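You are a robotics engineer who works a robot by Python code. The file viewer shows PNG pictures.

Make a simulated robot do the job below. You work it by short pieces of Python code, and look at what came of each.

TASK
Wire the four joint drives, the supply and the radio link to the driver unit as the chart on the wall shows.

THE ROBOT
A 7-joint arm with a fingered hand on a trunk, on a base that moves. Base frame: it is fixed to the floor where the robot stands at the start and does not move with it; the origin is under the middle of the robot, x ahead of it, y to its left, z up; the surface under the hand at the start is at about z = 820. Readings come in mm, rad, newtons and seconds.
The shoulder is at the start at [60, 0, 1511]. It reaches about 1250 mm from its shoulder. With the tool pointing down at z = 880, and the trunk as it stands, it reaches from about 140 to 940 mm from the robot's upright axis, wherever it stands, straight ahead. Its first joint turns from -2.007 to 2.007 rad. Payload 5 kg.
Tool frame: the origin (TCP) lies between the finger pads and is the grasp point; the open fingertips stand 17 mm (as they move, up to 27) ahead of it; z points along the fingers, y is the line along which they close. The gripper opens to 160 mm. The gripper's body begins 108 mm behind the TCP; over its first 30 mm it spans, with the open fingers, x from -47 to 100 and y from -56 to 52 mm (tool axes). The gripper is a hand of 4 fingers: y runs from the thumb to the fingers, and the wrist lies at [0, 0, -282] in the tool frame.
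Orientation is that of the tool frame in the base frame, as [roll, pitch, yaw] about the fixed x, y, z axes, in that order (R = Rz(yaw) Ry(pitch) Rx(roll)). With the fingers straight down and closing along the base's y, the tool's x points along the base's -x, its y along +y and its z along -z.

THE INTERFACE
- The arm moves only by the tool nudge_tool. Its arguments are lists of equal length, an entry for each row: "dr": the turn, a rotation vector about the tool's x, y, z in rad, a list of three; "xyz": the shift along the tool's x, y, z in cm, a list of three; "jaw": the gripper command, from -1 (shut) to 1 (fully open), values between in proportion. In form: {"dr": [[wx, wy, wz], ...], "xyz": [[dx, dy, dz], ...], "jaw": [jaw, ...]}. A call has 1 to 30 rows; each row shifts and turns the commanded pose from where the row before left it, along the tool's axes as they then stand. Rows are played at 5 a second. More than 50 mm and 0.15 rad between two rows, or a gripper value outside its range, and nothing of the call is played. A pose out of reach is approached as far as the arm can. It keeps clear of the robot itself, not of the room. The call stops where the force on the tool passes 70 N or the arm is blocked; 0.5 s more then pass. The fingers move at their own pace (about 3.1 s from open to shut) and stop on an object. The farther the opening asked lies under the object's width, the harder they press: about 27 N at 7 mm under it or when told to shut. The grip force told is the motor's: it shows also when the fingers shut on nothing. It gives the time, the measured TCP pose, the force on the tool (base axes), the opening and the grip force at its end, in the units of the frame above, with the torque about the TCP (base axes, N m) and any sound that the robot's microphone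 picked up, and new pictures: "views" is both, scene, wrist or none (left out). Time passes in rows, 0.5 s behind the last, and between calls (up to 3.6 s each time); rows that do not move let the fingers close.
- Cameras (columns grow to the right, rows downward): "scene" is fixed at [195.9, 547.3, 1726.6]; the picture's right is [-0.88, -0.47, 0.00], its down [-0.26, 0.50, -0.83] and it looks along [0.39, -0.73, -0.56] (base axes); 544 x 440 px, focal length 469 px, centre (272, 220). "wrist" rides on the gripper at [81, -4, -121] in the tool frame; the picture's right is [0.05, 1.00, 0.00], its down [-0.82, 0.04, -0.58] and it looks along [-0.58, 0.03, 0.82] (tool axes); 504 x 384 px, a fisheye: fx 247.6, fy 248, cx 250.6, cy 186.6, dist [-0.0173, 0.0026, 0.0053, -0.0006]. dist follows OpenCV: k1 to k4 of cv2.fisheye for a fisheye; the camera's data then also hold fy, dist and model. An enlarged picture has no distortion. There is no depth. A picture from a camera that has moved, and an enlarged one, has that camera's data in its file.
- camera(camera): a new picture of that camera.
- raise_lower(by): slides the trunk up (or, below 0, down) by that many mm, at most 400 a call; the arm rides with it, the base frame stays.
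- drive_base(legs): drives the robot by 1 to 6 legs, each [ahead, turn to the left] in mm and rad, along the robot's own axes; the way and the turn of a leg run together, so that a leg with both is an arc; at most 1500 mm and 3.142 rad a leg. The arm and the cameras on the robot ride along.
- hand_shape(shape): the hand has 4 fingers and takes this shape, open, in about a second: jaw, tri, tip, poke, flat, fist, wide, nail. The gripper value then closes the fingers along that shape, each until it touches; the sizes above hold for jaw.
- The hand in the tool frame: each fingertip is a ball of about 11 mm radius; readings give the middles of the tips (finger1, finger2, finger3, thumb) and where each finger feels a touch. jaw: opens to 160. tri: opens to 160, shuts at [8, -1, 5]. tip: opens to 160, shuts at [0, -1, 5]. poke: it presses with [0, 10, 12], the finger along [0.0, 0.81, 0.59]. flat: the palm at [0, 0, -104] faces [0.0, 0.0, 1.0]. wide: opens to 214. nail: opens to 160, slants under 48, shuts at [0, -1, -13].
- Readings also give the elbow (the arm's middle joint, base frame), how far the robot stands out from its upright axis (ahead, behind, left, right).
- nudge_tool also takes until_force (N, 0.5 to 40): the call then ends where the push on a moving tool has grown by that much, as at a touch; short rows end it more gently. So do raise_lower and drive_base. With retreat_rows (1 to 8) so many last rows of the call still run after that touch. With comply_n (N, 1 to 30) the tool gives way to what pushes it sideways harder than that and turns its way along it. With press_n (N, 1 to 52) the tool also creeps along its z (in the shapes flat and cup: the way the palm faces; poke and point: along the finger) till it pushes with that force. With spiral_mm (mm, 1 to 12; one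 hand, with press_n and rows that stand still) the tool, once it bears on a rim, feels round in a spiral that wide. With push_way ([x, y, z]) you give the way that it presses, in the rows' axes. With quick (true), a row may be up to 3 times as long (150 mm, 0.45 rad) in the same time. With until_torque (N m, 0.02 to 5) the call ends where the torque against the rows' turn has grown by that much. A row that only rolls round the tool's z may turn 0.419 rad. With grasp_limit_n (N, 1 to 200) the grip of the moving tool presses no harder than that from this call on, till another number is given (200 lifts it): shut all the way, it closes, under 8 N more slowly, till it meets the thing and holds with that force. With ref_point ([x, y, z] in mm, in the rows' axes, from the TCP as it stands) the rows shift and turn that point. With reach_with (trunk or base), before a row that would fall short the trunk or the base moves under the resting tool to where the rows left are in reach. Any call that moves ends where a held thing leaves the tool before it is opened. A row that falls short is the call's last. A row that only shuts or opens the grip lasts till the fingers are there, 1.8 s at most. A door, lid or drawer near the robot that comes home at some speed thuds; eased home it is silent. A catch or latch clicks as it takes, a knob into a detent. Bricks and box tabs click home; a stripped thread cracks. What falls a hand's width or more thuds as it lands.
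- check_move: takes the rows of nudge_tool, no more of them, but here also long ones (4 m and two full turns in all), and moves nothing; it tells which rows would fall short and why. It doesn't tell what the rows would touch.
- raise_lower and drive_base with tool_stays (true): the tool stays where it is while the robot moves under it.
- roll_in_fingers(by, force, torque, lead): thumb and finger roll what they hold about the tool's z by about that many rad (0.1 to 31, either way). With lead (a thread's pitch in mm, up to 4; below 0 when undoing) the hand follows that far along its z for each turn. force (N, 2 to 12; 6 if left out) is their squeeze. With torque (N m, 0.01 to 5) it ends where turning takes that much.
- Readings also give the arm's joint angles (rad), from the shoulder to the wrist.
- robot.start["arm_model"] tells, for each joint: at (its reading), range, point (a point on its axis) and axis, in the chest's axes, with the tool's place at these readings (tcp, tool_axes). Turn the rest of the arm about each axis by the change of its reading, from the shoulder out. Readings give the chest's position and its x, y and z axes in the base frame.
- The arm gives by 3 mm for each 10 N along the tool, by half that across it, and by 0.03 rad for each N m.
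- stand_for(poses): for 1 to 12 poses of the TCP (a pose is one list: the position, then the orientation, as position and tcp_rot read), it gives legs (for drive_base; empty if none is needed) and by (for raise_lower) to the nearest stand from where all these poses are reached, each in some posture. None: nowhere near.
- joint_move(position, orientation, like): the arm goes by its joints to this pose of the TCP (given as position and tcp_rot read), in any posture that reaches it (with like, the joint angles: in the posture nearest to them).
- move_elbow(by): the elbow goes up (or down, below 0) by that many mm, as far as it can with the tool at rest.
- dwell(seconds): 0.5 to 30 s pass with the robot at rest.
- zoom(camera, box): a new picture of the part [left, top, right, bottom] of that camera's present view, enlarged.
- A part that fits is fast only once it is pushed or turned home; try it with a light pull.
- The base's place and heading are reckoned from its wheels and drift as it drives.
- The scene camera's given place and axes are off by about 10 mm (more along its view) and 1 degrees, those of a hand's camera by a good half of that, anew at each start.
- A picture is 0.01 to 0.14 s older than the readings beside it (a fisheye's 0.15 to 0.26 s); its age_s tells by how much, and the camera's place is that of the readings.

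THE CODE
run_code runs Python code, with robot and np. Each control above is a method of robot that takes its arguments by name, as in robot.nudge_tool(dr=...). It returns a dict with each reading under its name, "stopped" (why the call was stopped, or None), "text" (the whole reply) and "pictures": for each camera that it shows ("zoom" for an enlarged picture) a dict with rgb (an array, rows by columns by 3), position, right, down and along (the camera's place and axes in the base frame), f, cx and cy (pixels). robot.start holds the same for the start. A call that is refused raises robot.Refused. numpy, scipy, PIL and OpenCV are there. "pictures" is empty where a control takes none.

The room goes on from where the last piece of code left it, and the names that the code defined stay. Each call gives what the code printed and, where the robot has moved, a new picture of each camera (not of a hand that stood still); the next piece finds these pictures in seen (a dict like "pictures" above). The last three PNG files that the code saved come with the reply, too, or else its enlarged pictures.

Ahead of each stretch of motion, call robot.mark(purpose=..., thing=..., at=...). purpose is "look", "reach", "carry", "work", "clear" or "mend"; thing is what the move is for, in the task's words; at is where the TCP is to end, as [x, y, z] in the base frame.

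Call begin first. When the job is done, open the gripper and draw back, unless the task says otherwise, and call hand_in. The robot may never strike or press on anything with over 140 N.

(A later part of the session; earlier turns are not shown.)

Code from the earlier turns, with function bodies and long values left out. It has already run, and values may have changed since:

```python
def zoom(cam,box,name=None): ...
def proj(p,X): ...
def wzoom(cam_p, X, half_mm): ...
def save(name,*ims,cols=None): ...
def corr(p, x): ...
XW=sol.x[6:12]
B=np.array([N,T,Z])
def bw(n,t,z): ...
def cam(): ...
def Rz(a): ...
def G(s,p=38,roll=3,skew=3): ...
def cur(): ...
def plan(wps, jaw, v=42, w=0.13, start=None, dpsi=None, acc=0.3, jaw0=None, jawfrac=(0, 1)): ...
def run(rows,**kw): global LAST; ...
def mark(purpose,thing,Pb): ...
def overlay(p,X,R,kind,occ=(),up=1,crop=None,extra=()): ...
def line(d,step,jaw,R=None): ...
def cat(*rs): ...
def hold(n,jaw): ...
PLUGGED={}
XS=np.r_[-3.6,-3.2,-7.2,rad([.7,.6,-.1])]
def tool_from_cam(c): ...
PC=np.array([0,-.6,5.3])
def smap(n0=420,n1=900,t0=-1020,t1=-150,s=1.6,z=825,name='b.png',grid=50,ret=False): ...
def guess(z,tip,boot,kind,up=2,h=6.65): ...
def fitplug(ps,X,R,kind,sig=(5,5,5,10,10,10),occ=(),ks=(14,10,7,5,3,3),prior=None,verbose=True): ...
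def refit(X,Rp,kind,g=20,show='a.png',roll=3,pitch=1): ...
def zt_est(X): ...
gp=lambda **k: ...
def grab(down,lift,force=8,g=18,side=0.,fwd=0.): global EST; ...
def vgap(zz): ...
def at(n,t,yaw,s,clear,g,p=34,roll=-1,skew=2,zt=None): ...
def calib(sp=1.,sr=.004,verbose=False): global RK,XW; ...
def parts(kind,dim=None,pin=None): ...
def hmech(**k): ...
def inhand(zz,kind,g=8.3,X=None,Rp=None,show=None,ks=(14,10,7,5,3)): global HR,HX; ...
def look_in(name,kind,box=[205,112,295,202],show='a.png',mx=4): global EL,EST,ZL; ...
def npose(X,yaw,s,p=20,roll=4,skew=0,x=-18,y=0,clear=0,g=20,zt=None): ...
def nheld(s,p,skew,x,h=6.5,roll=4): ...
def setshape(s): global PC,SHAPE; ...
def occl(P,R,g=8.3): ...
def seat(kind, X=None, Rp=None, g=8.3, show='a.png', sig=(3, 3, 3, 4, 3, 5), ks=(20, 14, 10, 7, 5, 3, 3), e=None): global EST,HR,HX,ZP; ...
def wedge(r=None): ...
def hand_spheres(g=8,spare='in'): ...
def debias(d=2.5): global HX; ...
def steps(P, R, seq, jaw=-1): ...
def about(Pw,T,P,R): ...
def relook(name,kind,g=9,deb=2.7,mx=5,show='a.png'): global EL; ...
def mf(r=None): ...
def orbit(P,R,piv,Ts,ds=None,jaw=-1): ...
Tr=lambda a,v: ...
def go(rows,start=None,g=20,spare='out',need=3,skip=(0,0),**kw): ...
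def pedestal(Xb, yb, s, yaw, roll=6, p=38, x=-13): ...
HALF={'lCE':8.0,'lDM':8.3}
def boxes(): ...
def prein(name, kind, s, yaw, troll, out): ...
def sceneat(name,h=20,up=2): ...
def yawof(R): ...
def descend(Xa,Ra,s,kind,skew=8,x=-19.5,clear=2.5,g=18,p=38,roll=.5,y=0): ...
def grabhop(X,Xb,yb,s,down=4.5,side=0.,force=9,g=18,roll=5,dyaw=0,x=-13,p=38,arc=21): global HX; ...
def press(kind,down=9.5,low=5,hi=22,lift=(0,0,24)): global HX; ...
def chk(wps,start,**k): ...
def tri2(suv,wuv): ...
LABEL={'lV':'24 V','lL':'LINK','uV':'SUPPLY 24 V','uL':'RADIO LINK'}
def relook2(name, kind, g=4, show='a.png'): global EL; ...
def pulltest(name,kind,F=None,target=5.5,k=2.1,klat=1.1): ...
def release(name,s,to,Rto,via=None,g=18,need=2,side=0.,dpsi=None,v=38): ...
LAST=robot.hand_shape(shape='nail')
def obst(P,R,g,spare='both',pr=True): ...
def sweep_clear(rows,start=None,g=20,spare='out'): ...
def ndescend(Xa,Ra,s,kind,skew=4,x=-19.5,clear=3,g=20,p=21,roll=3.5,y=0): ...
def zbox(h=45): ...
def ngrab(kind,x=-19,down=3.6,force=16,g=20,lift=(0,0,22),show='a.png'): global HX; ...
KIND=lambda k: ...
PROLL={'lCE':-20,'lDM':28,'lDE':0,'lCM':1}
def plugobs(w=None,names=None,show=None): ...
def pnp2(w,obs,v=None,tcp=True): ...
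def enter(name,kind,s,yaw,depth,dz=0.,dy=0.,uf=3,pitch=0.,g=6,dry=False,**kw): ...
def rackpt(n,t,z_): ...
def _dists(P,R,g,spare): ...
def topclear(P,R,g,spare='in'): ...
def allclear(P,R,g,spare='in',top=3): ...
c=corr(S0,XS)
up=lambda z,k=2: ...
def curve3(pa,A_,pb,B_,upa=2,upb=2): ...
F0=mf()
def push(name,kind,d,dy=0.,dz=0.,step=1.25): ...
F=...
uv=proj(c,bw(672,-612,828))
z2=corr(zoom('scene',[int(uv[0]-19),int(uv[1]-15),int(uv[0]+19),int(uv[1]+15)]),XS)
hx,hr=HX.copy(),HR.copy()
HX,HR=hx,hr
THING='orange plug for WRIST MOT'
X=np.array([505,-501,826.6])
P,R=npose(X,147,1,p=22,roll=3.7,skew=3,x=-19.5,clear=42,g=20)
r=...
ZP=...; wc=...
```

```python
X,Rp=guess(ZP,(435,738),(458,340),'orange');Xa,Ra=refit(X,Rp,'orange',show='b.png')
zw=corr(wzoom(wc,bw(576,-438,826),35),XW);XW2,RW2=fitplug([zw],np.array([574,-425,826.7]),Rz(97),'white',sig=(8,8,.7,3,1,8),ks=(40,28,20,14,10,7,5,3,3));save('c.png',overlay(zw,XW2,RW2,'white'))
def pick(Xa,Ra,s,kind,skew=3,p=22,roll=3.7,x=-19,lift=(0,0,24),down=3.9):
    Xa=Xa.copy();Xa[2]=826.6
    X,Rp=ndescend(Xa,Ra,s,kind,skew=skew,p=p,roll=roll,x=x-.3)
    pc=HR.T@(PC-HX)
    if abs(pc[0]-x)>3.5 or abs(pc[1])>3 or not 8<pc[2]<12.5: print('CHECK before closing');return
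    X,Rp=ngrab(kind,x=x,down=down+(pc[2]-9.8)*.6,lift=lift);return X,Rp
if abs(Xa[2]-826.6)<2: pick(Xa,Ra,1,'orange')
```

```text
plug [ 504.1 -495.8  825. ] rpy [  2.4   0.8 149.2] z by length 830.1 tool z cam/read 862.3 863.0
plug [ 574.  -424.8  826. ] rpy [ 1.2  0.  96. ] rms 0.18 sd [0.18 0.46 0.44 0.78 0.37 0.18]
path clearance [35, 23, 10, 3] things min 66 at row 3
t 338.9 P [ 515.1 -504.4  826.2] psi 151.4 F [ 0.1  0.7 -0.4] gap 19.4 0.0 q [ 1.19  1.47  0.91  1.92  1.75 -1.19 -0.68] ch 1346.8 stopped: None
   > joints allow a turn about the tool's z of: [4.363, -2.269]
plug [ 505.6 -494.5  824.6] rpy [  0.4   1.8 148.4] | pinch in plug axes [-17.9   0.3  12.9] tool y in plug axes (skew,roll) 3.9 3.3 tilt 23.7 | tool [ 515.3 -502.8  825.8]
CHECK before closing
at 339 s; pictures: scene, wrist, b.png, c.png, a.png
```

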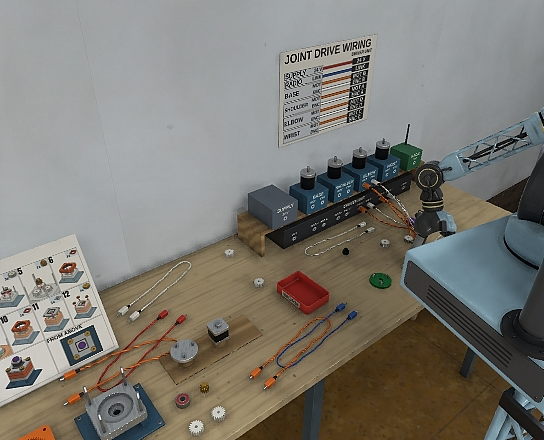

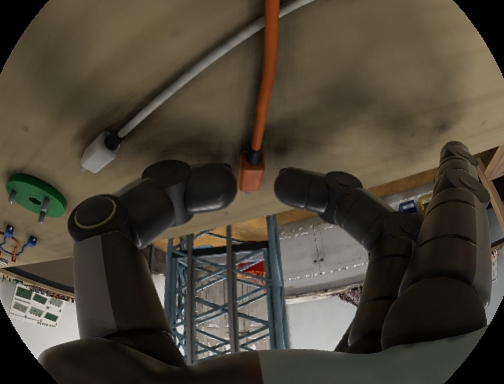

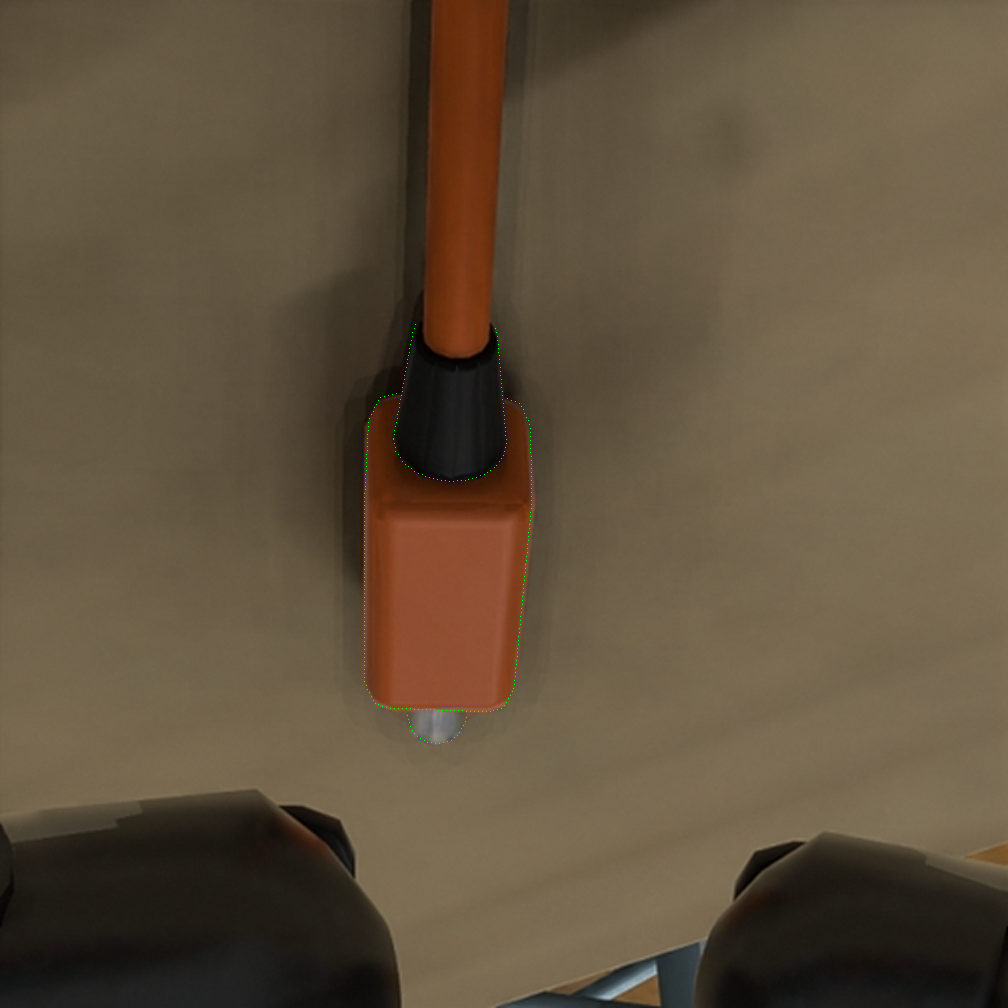

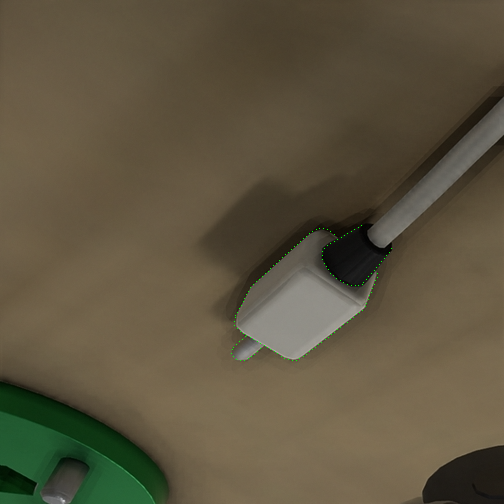

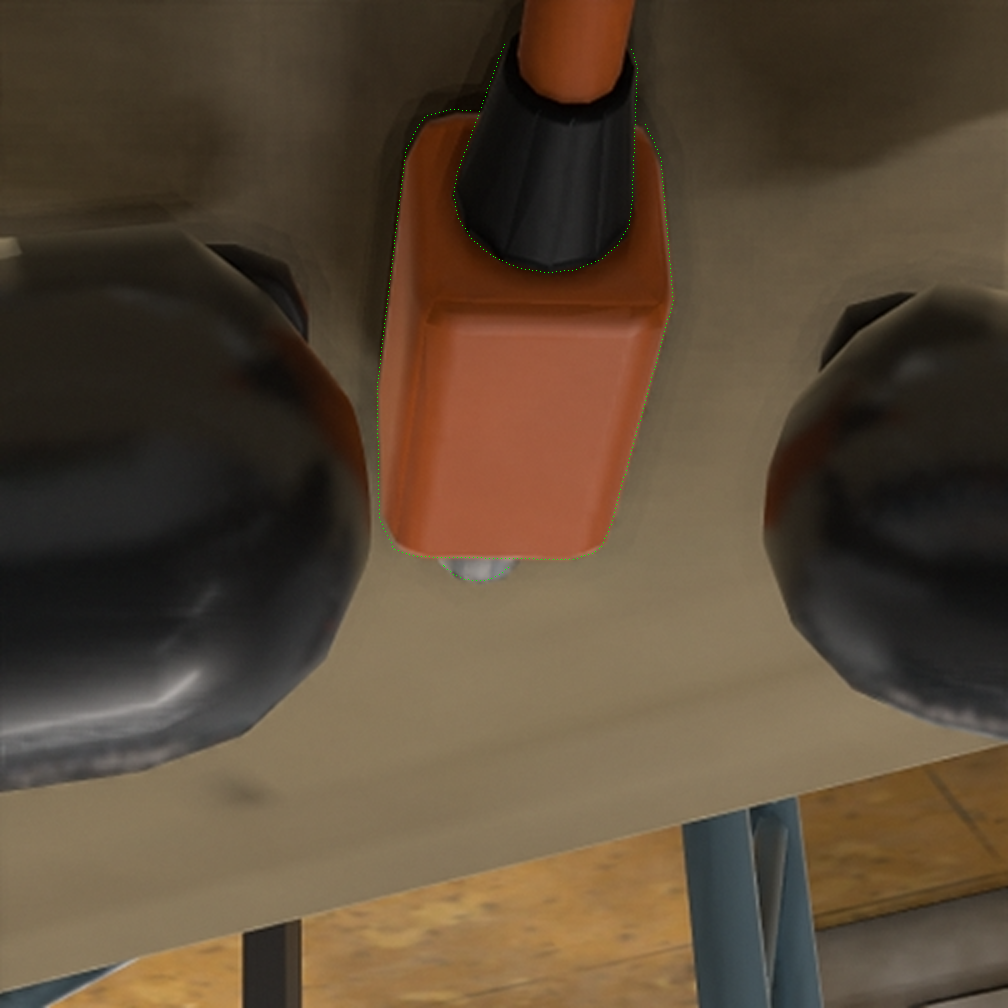

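```python
X,Rp=ngrab('orange',x=-19,down=6.0,lift=(4,-6,22));print(LAST['fingertips'])
smap(520,900,-900,-450,2.4,825,'b.png')
```

```text
t 342.0 P [ 520.9 -511.3  841.1] psi 151.4 F [-0.5 -0.8 -1. ] gap 8.2 7.1 q [ 1.2   1.46  0.93  1.92  1.76 -1.21 -0.69] ch 1352.3 stopped: None
   > touch: [-, [-0.6, 5.5, -12.2], -, [-0.4, -6.7, -14.0]]
   > joints allow a turn about the tool's z of: [4.363, -2.269]
   wedge: f2 x 2 z 0 deg (r 9.3) | th x -2 z 6 deg (r 11.4)
plug [ 507.7 -502.4  845.5] rpy [ -0.   -0.1 149.7] | pinch in plug axes [-22.   -0.8   7.8] tool y in plug axes (skew,roll) 2.5 3.9 tilt 21.7 | tool [ 522.  -511.8  841. ]
[[30.7, 98.0, 2.7], [-0.9, 14.8, -12.2], [-30.6, 103.4, 0.9], [0.0, -18.0, -15.1]]
at 342 s; pictures: scene, wrist, a.png, b.png
```

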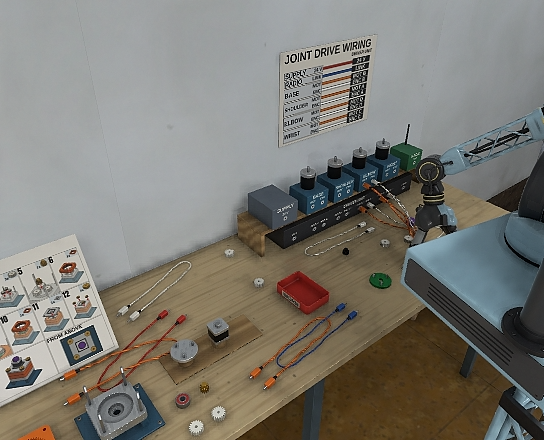

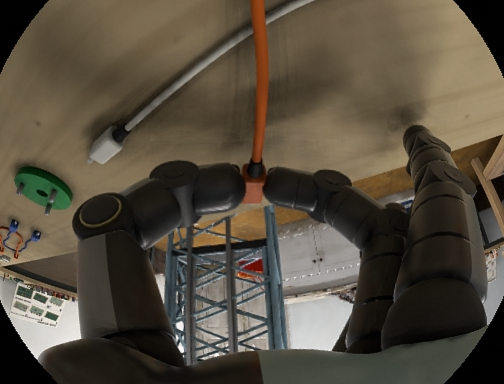

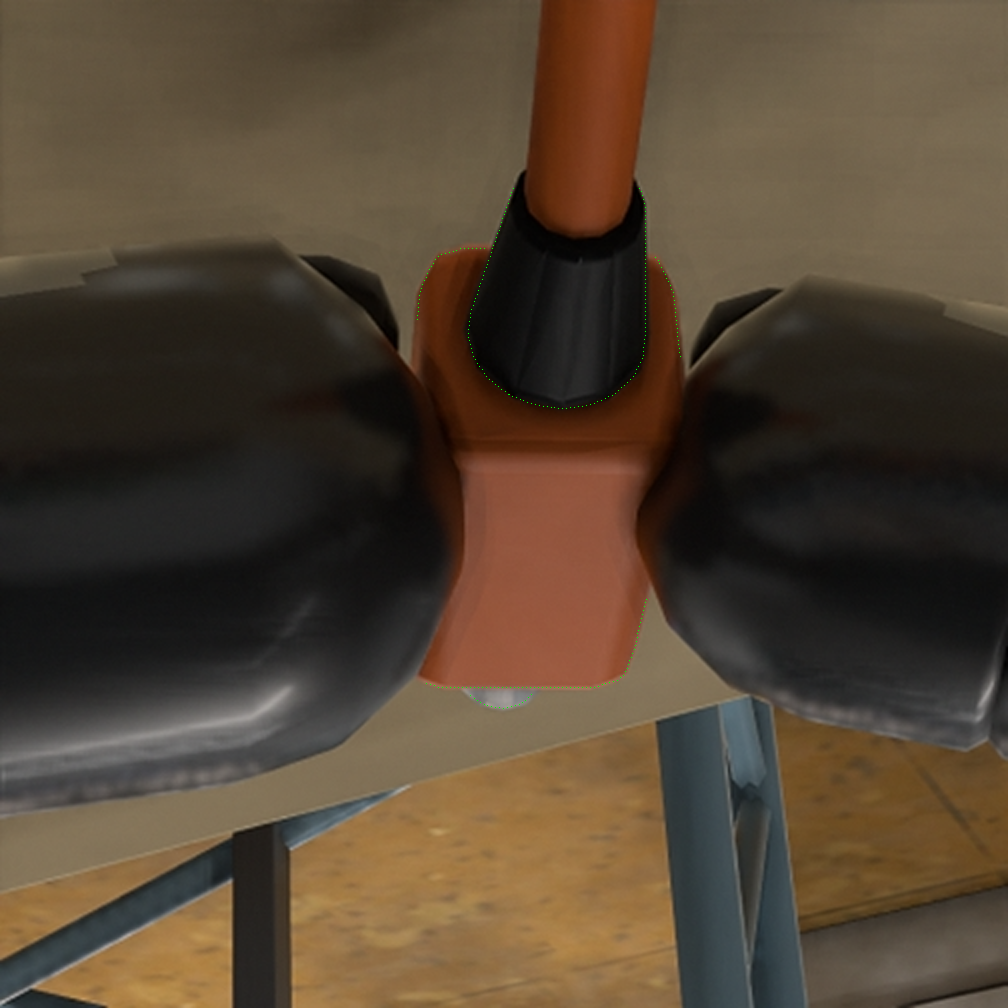

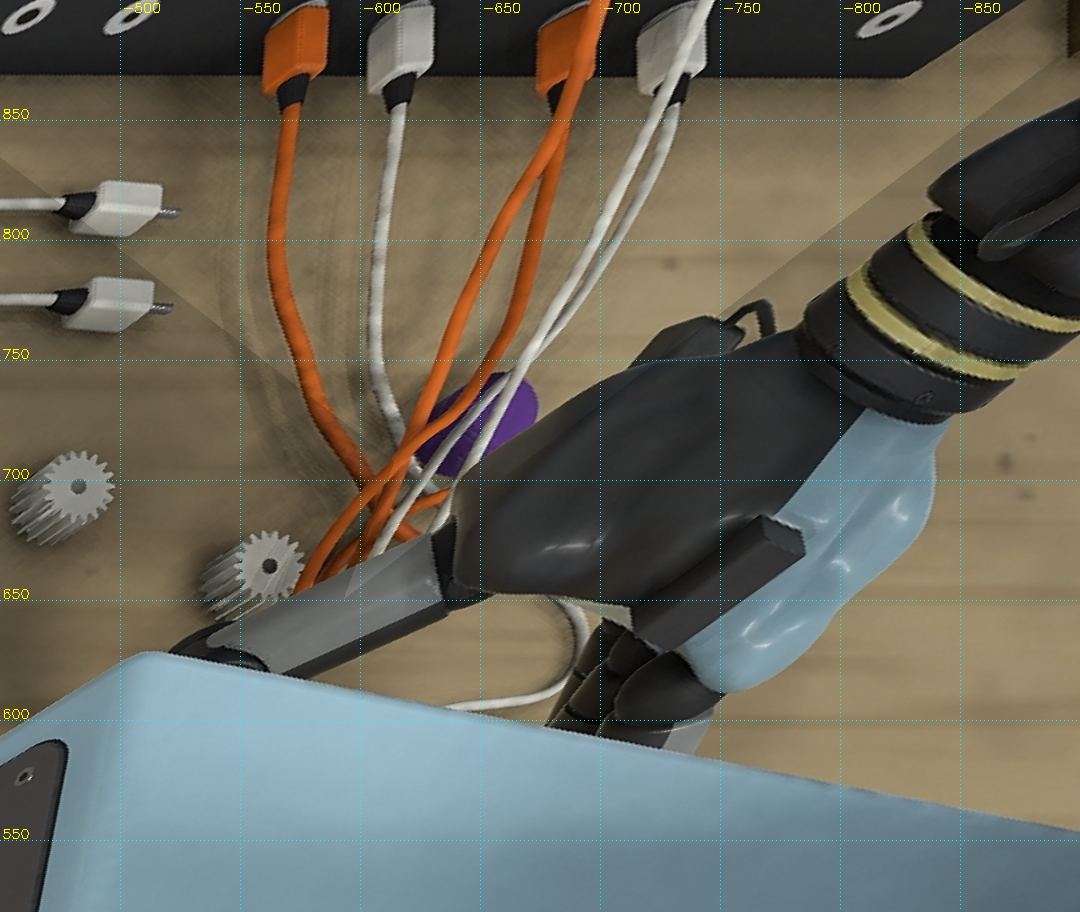

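```python
Pt,Rt=prein('uWM','orange',1,0.5,39,13);print(Pt,allclear(Pt,Rt,7,'in'))
P0,R0=cur()
Pm=np.array([690,-715,945.]);Rm=Rz(35)@G(1,22,18,2)
rows=plan([(np.array([497,-595,850.]),Rz(150)@G(1,22,6,2)),(np.array([510,-680,862.]),Rz(140)@G(1,22,7,2)),(np.array([585,-720,900.]),Rz(95)@G(1,22,10,2)),(Pm,Rm)],-1,v=26,w=.11,acc=.25,dpsi='short')
mark('carry',THING,Pt)
r=go(rows,g=7,spare='in',need=2,skip=(1,0),grasp_limit_n=27);wedge()
smap(520,900,-900,-450,2.4,825,'b.png')
uv=proj(c,bw(700,-660,860));z2=corr(zoom('scene',[int(uv[0]-50),int(uv[1]-40),int(uv[0]+50),int(uv[1]+40)]),XS);save('c.png',up(z2))
```

```text
[ 833.  -670.9  935.2] spare/drv-60 15.3, sparenail/drv-60 18.2, sparenail/mot-60 30.2
path clearance [1, 3, 5, 9, 13, 16, 19, 24, 31, 37, 43, 49, 54, 60, 66, 72, 78, 84, 90, 96, 101, 105, 108, 112, 115, 117, 118] things min 84 at row 0
t 347.9 P [ 690.7 -714.5  945.3] psi 33.6 F [ 0.   0.2 -0.3] gap 6.1 12.1 q [ 1.23  1.42  0.99  1.29  2.47 -1.13  0.46] ch 1349.4 stopped: None
   > touch: [-, [0.3, 6.0, -11.5], -, [0.5, -6.9, -13.1]]
   > joints allow a turn about the tool's z of: [2.618, -3.665]
   wedge: f2 x 1 z -3 deg (r 7.5) | th x 4 z -2 deg (r 10.5)
at 352 s; pictures: scene, wrist, b.png, c.png
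```

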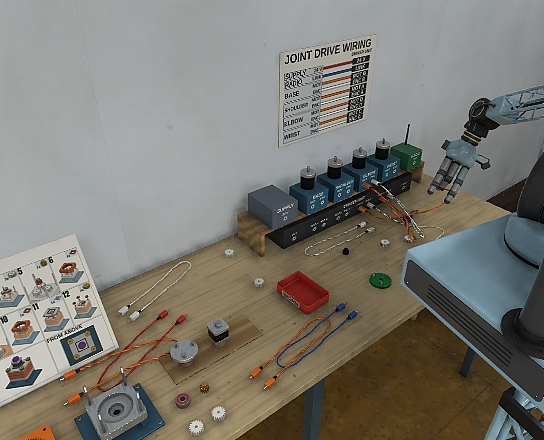

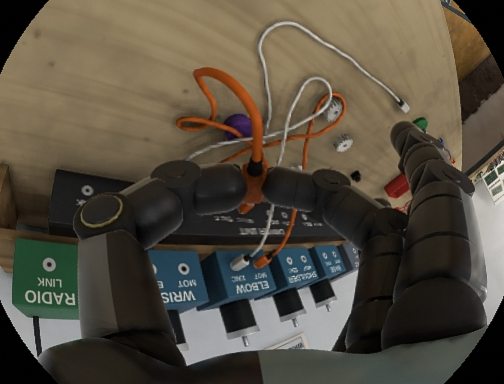

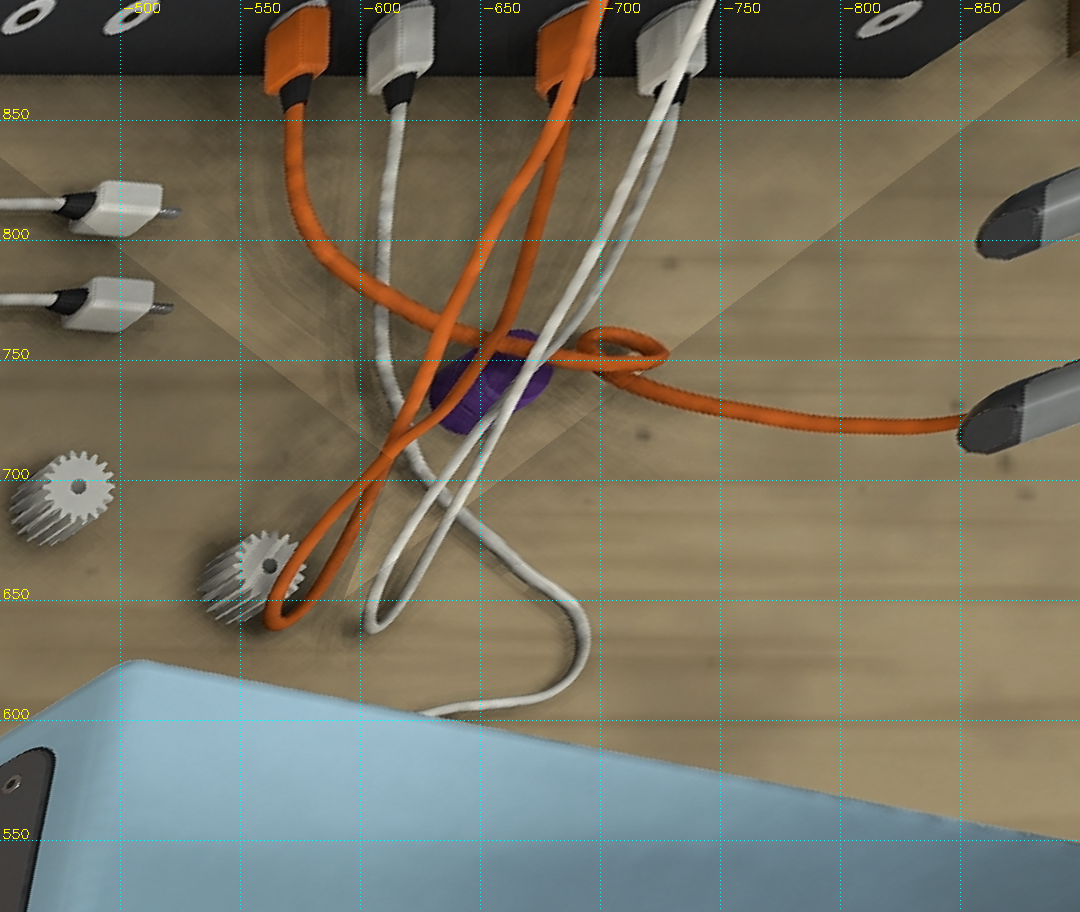

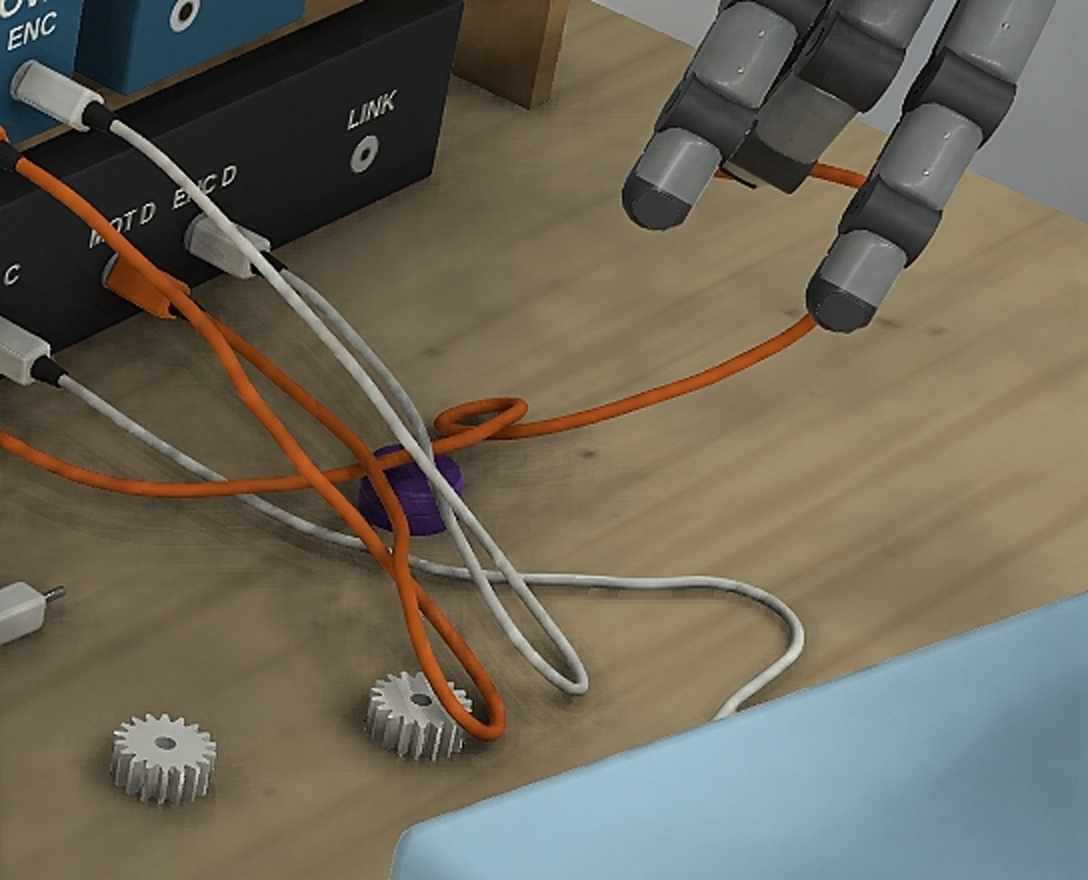

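```python
w=cam();wc=corr(w,XW);z=corr(wzoom(wc,bw(730,-650,835),50),XW);save('c.png',up(z))
uv=proj(c,bw(732,-645,830));z2=corr(zoom('scene',[int(uv[0]-14),int(uv[1]-11),int(uv[0]+14),int(uv[1]+11)]),XS);save('b.png',up(z2))
X,Rp=seat('orange',g=6.5,sig=(3,3,3,5,6,6),ks=(30,20,14,10,7,5,3,3))
```

```text
plug [ 706.3 -707.1  949.3] rpy [13.6 -1.  34.6] | pinch in plug axes [-22.   -1.    8.4] tool y in plug axes (skew,roll) 1.9 4.4 tilt 20.5 | tool [ 691.1 -715.5  945.3]
at 352 s; pictures: c.png, b.png, a.png
```

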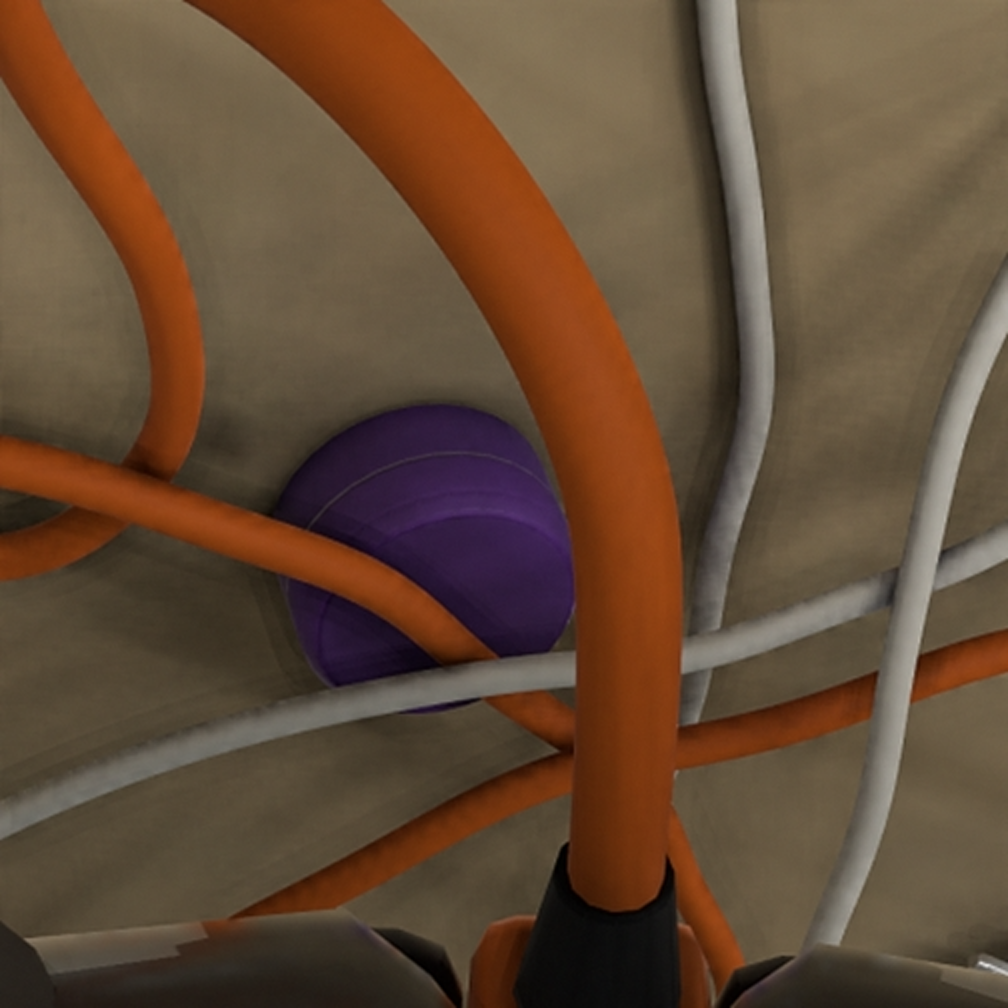

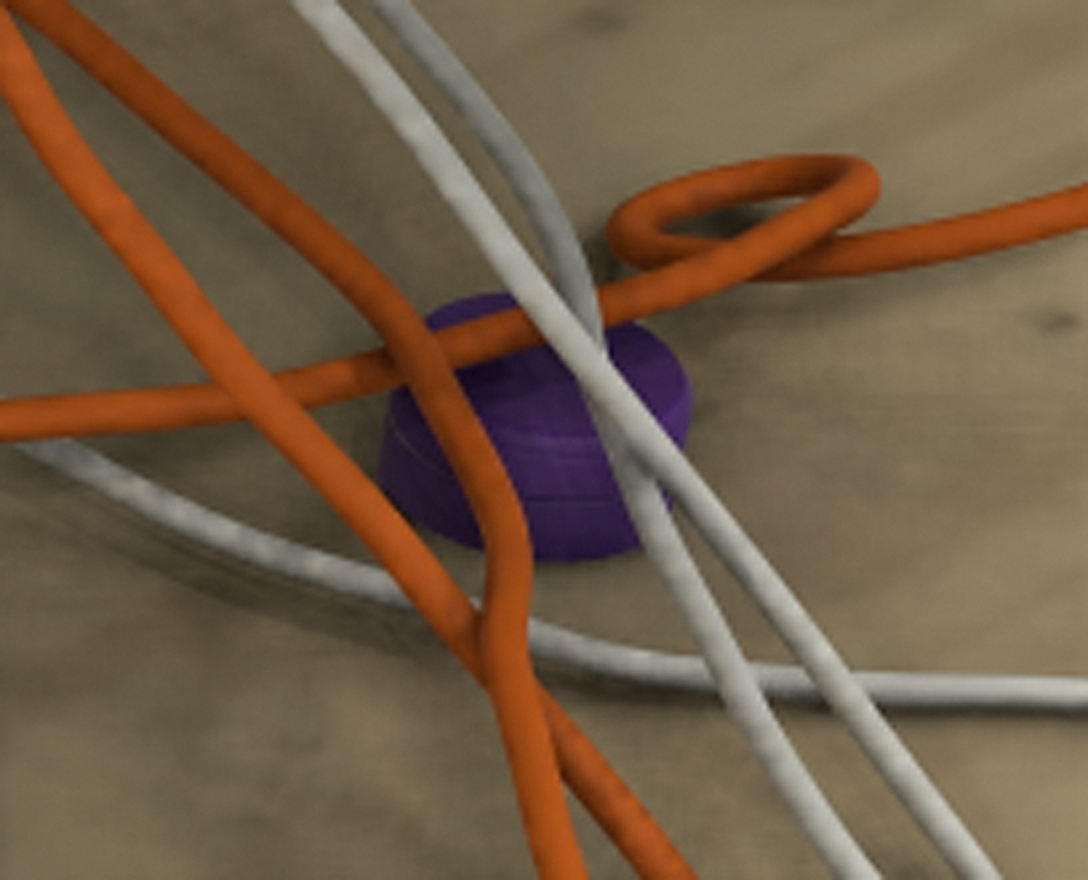

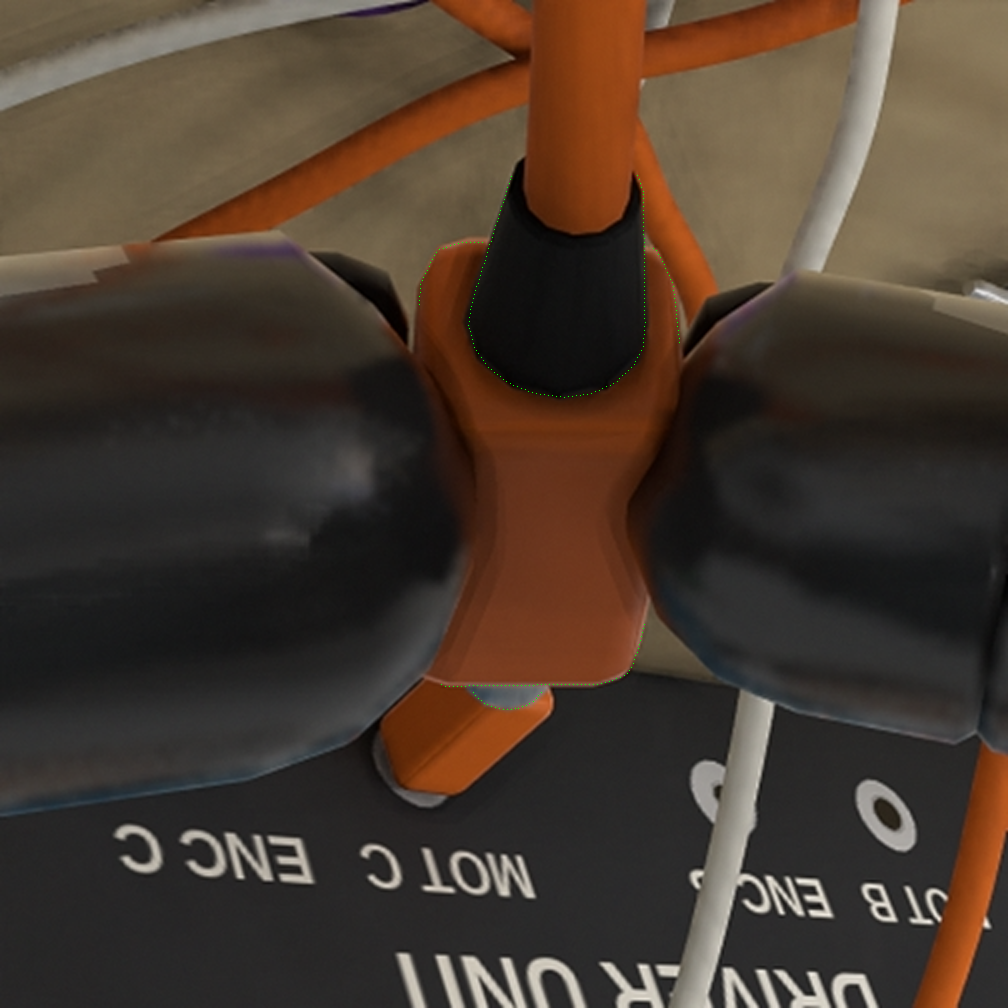

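```python
Pt,Rt=prein('uWM','orange',1,0.5,39,13);print(Pt,allclear(Pt,Rt,7,'in'))
rows=plan([(np.array([775,-690,948.]),Rt),(Pt+[-14,-3,2],Rt),(Pt,Rt)],-1,v=28,w=.11,acc=.25)
r=go(rows,g=7,spare='in',grasp_limit_n=27);wedge();F0=mf()
X,Rp=relook('uWM','orange',g=6.5,deb=1.0)
smap(520,900,-900,-450,2.4,825,'b.png')
```

```text
[ 832.8 -671.4  935.5] spare/drv-60 14.6, sparenail/drv-60 17.4, sparenail/mot-60 29.6
path clearance [117, 116, 115, 113, 111, 99, 87, 74, 50, 31, 20, 15] things min 115 at row 6
t 355.2 P [ 830.7 -673.8  936.1] psi -5.4 F [ 0.6  1.  -0.1] gap 6.7 12.1 q [ 1.12  1.67  1.24  1.02  2.47 -1.17  1.07] ch 1349.8 stopped: None
   > touch: [-, [0.0, 6.6, -12.0], -, [-0.3, -5.9, -13.1]]
   > joints allow a turn about the tool's z of: [2.094, -2.967]
   wedge: f2 x -7 z -1 deg (r 5.9) | th x -1 z 12 deg (r 11.3)
   mean F (bench) [ 0.6  1.1 -0.1]
pnp ['lL', 'uWE', 'uWM'] cost 1.4 shift [-1.1 -0.3  0.6] turn [ 0.05 -0.23  0.08]
plug [ 848.1 -677.1  936.5] rpy [35.9  0.5 -1.7] | pinch in plug axes [-21.6  -0.9   8.5] tool y in plug axes (skew,roll) 3.2 2.9 tilt 19.5 | tool [ 831.  -673.8  933.7]
tip-socket [-15.9  -3.6  -1.6] face gap 25.4
at 359 s; pictures: scene, wrist, a.png, b.png
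```

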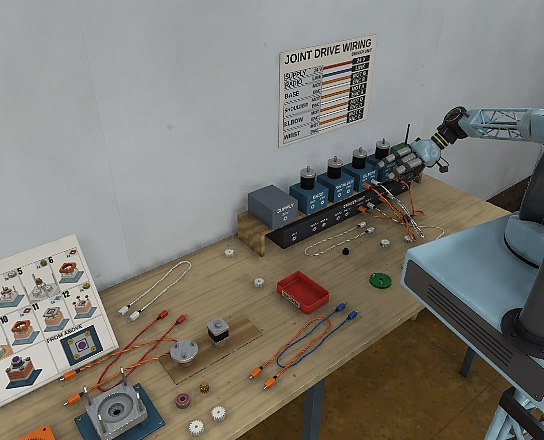

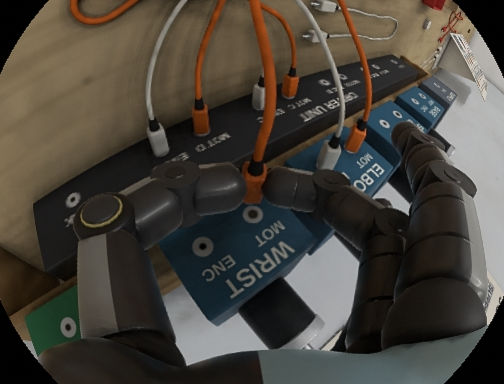

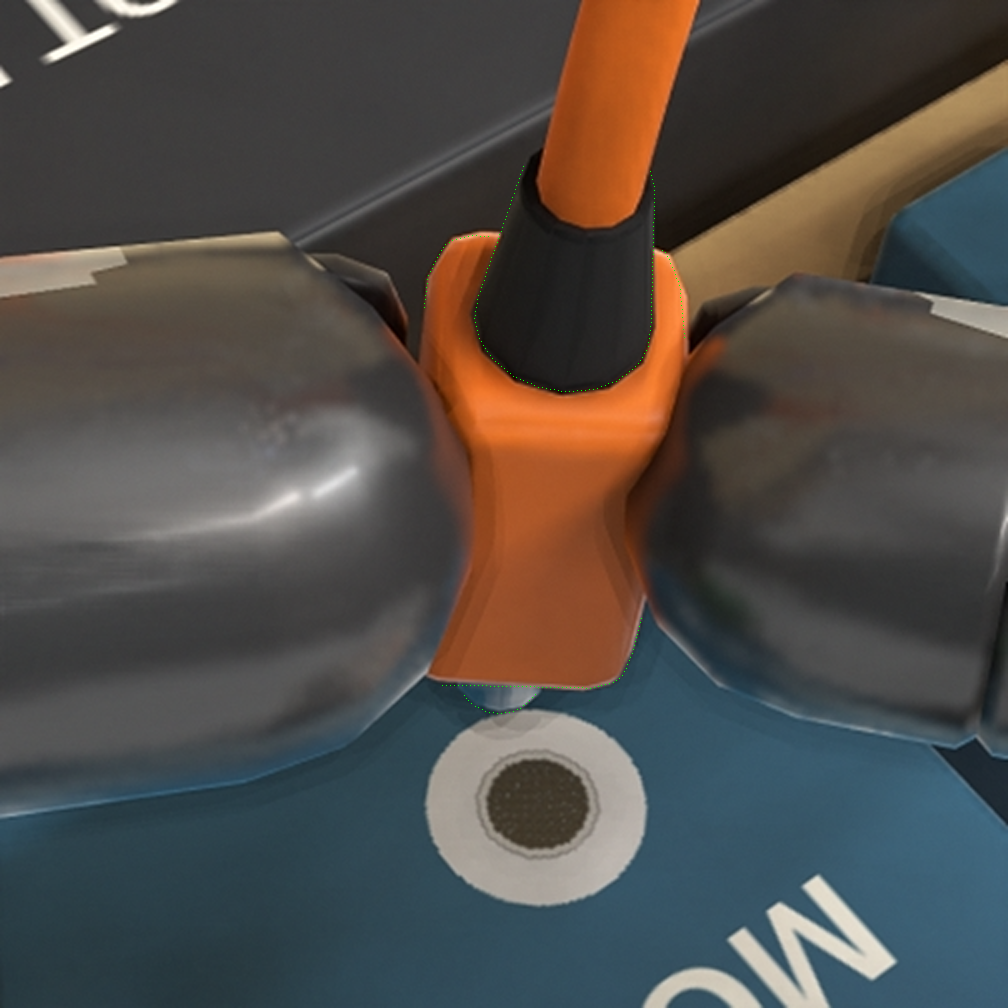

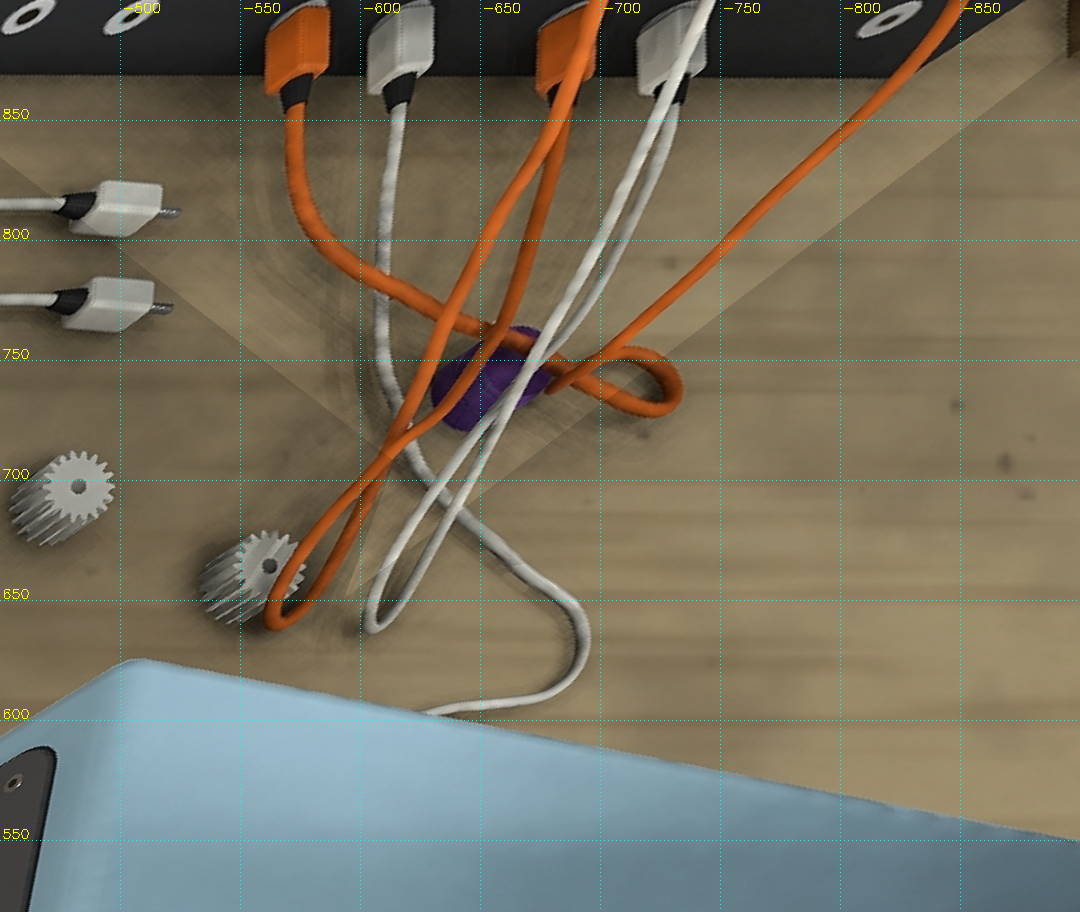

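```python
debias(.8)
r=enter('uWM','orange',1,0.0,8,uf=4.5,g=6.5)
X,Rp=relook2('uWM','orange',g=6.5)
```

```text
at the mouth: th/drv-180 8.4, spare/drv-60 9.1, sparenail/mot-60 9.3 | home: th/drv-180 6.9, sparenail/mot-60 7.9, thnail/drv-180 9.0
t 362.2 P [ 850.9 -670.7  936.1] psi -4.2 F [-1.5 -0.9  0.8] gap 6.6 27.1 q [ 1.07  1.68  1.26  0.95  2.48 -1.2   1.05] ch 1349.8 stopped: stopped in row 13: the force on the tool changed by as much as was asked; the commanded pose now lies on the row's line, as far along as the tool got
   > touch: [-, [0.7, 6.1, -9.8], -, [-1.0, -7.0, -11.6]]
   > joints allow a turn about the tool's z of: [2.094, -3.142]
   > stopped in row 13: the force on the tool changed by as much as was asked; the commanded pose now lies on the row's line, as far along as the tool got
   mean F (bench) [-1.5 -0.9  0.8]
   wedge: f2 x 0 z 18 deg (r 6.7) | th x -7 z 21 deg (r 10.0)
pnp ['lL', 'uWE'] cost 1.8 shift [-1.4 -0.9 -0.1] turn [ 0.05 -0.17  0.23]
plug [ 867.5 -673.9  938. ] rpy [36.3 -1.1  1. ] | pinch in plug axes [-21.5  -1.1   8.2] tool y in plug axes (skew,roll) 1.4 2.6 tilt 19.8 | tool [ 850.5 -671.5  934.4]
tip-socket [ 4.3  0.4 -0.1] face gap 5.2
at 362 s; pictures: scene, wrist, a.png
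```

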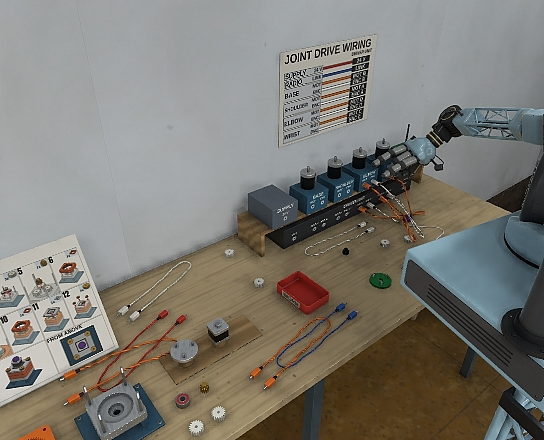

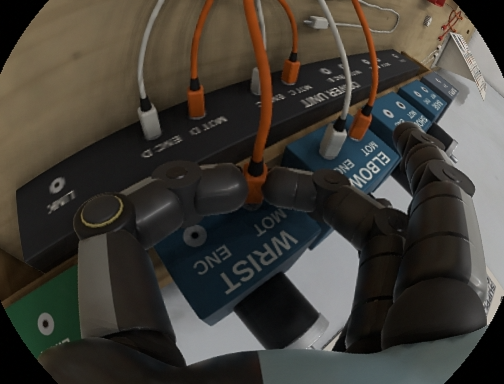

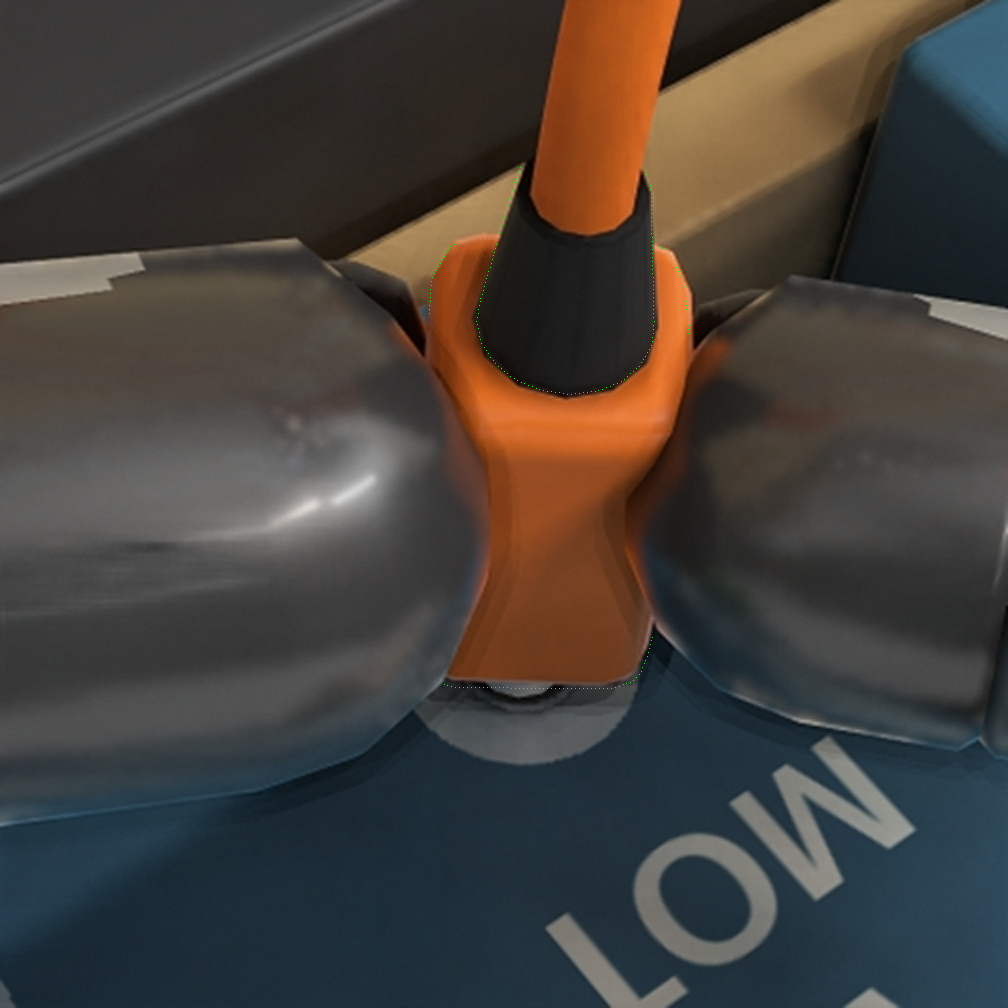

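```python
r,F=push('uWM','orange',12.5,dy=-.7)
X,Rp=relook2('uWM','orange',g=6.5,show='b.png')
if 'snap' in r['text'] or 'click' in r['text']:
    F=pulltest('uWM','orange',F=F-F0*[0,1,1])
```

```text
t 364.9 P [ 858.4 -669.2  935.9] psi -4.0 F [-19.7   1.5   1.1] gap 6.7 27.0 q [ 1.05  1.69  1.26  0.91  2.48 -1.22  1.03] ch 1350.1 stopped: None
   > mean force: [-15.47, 9.34, 1.61]
   > touch: [-, [0.4, 5.9, -9.9], -, [-0.7, -7.2, -10.1]]
   > joints allow a turn about the tool's z of: [2.094, -3.142]
   > heard: snap
   mean F (bench) [-17.9   2.1   1.6]
pnp ['lL'] cost 1.0 shift [-1.  -0.8 -0.6] turn [ 0.06 -0.16  0.06]
plug [ 873.1 -673.2  938. ] rpy [36.4 -1.1  1.6] | pinch in plug axes [-21.   -1.4   8.7] tool y in plug axes (skew,roll) 1.2 2.4 tilt 20.1 | tool [ 856.7 -671.5  934.6]
tip-socket [10.   1.2 -0.1] face gap -0.5
t 366.1 P [ 855.7 -668.3  936.1] psi -4.0 F [ 8.8 -3.2 -1.6] gap 5.2 27.0 q [ 1.06  1.69  1.26  0.94  2.48 -1.21  1.04] ch 1349.1 stopped: None
   > mean force: [5.58, -6.8, -1.6]
   > touch: [-, [0.8, 5.3, -10.3], -, [-1.7, -7.9, -9.0]]
   > joints allow a turn about the tool's z of: [2.094, -3.142]
   mean F (bench) [ 7.9 -3.9 -1.6]
at 366 s; pictures: scene, wrist, b.png, a.png
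```

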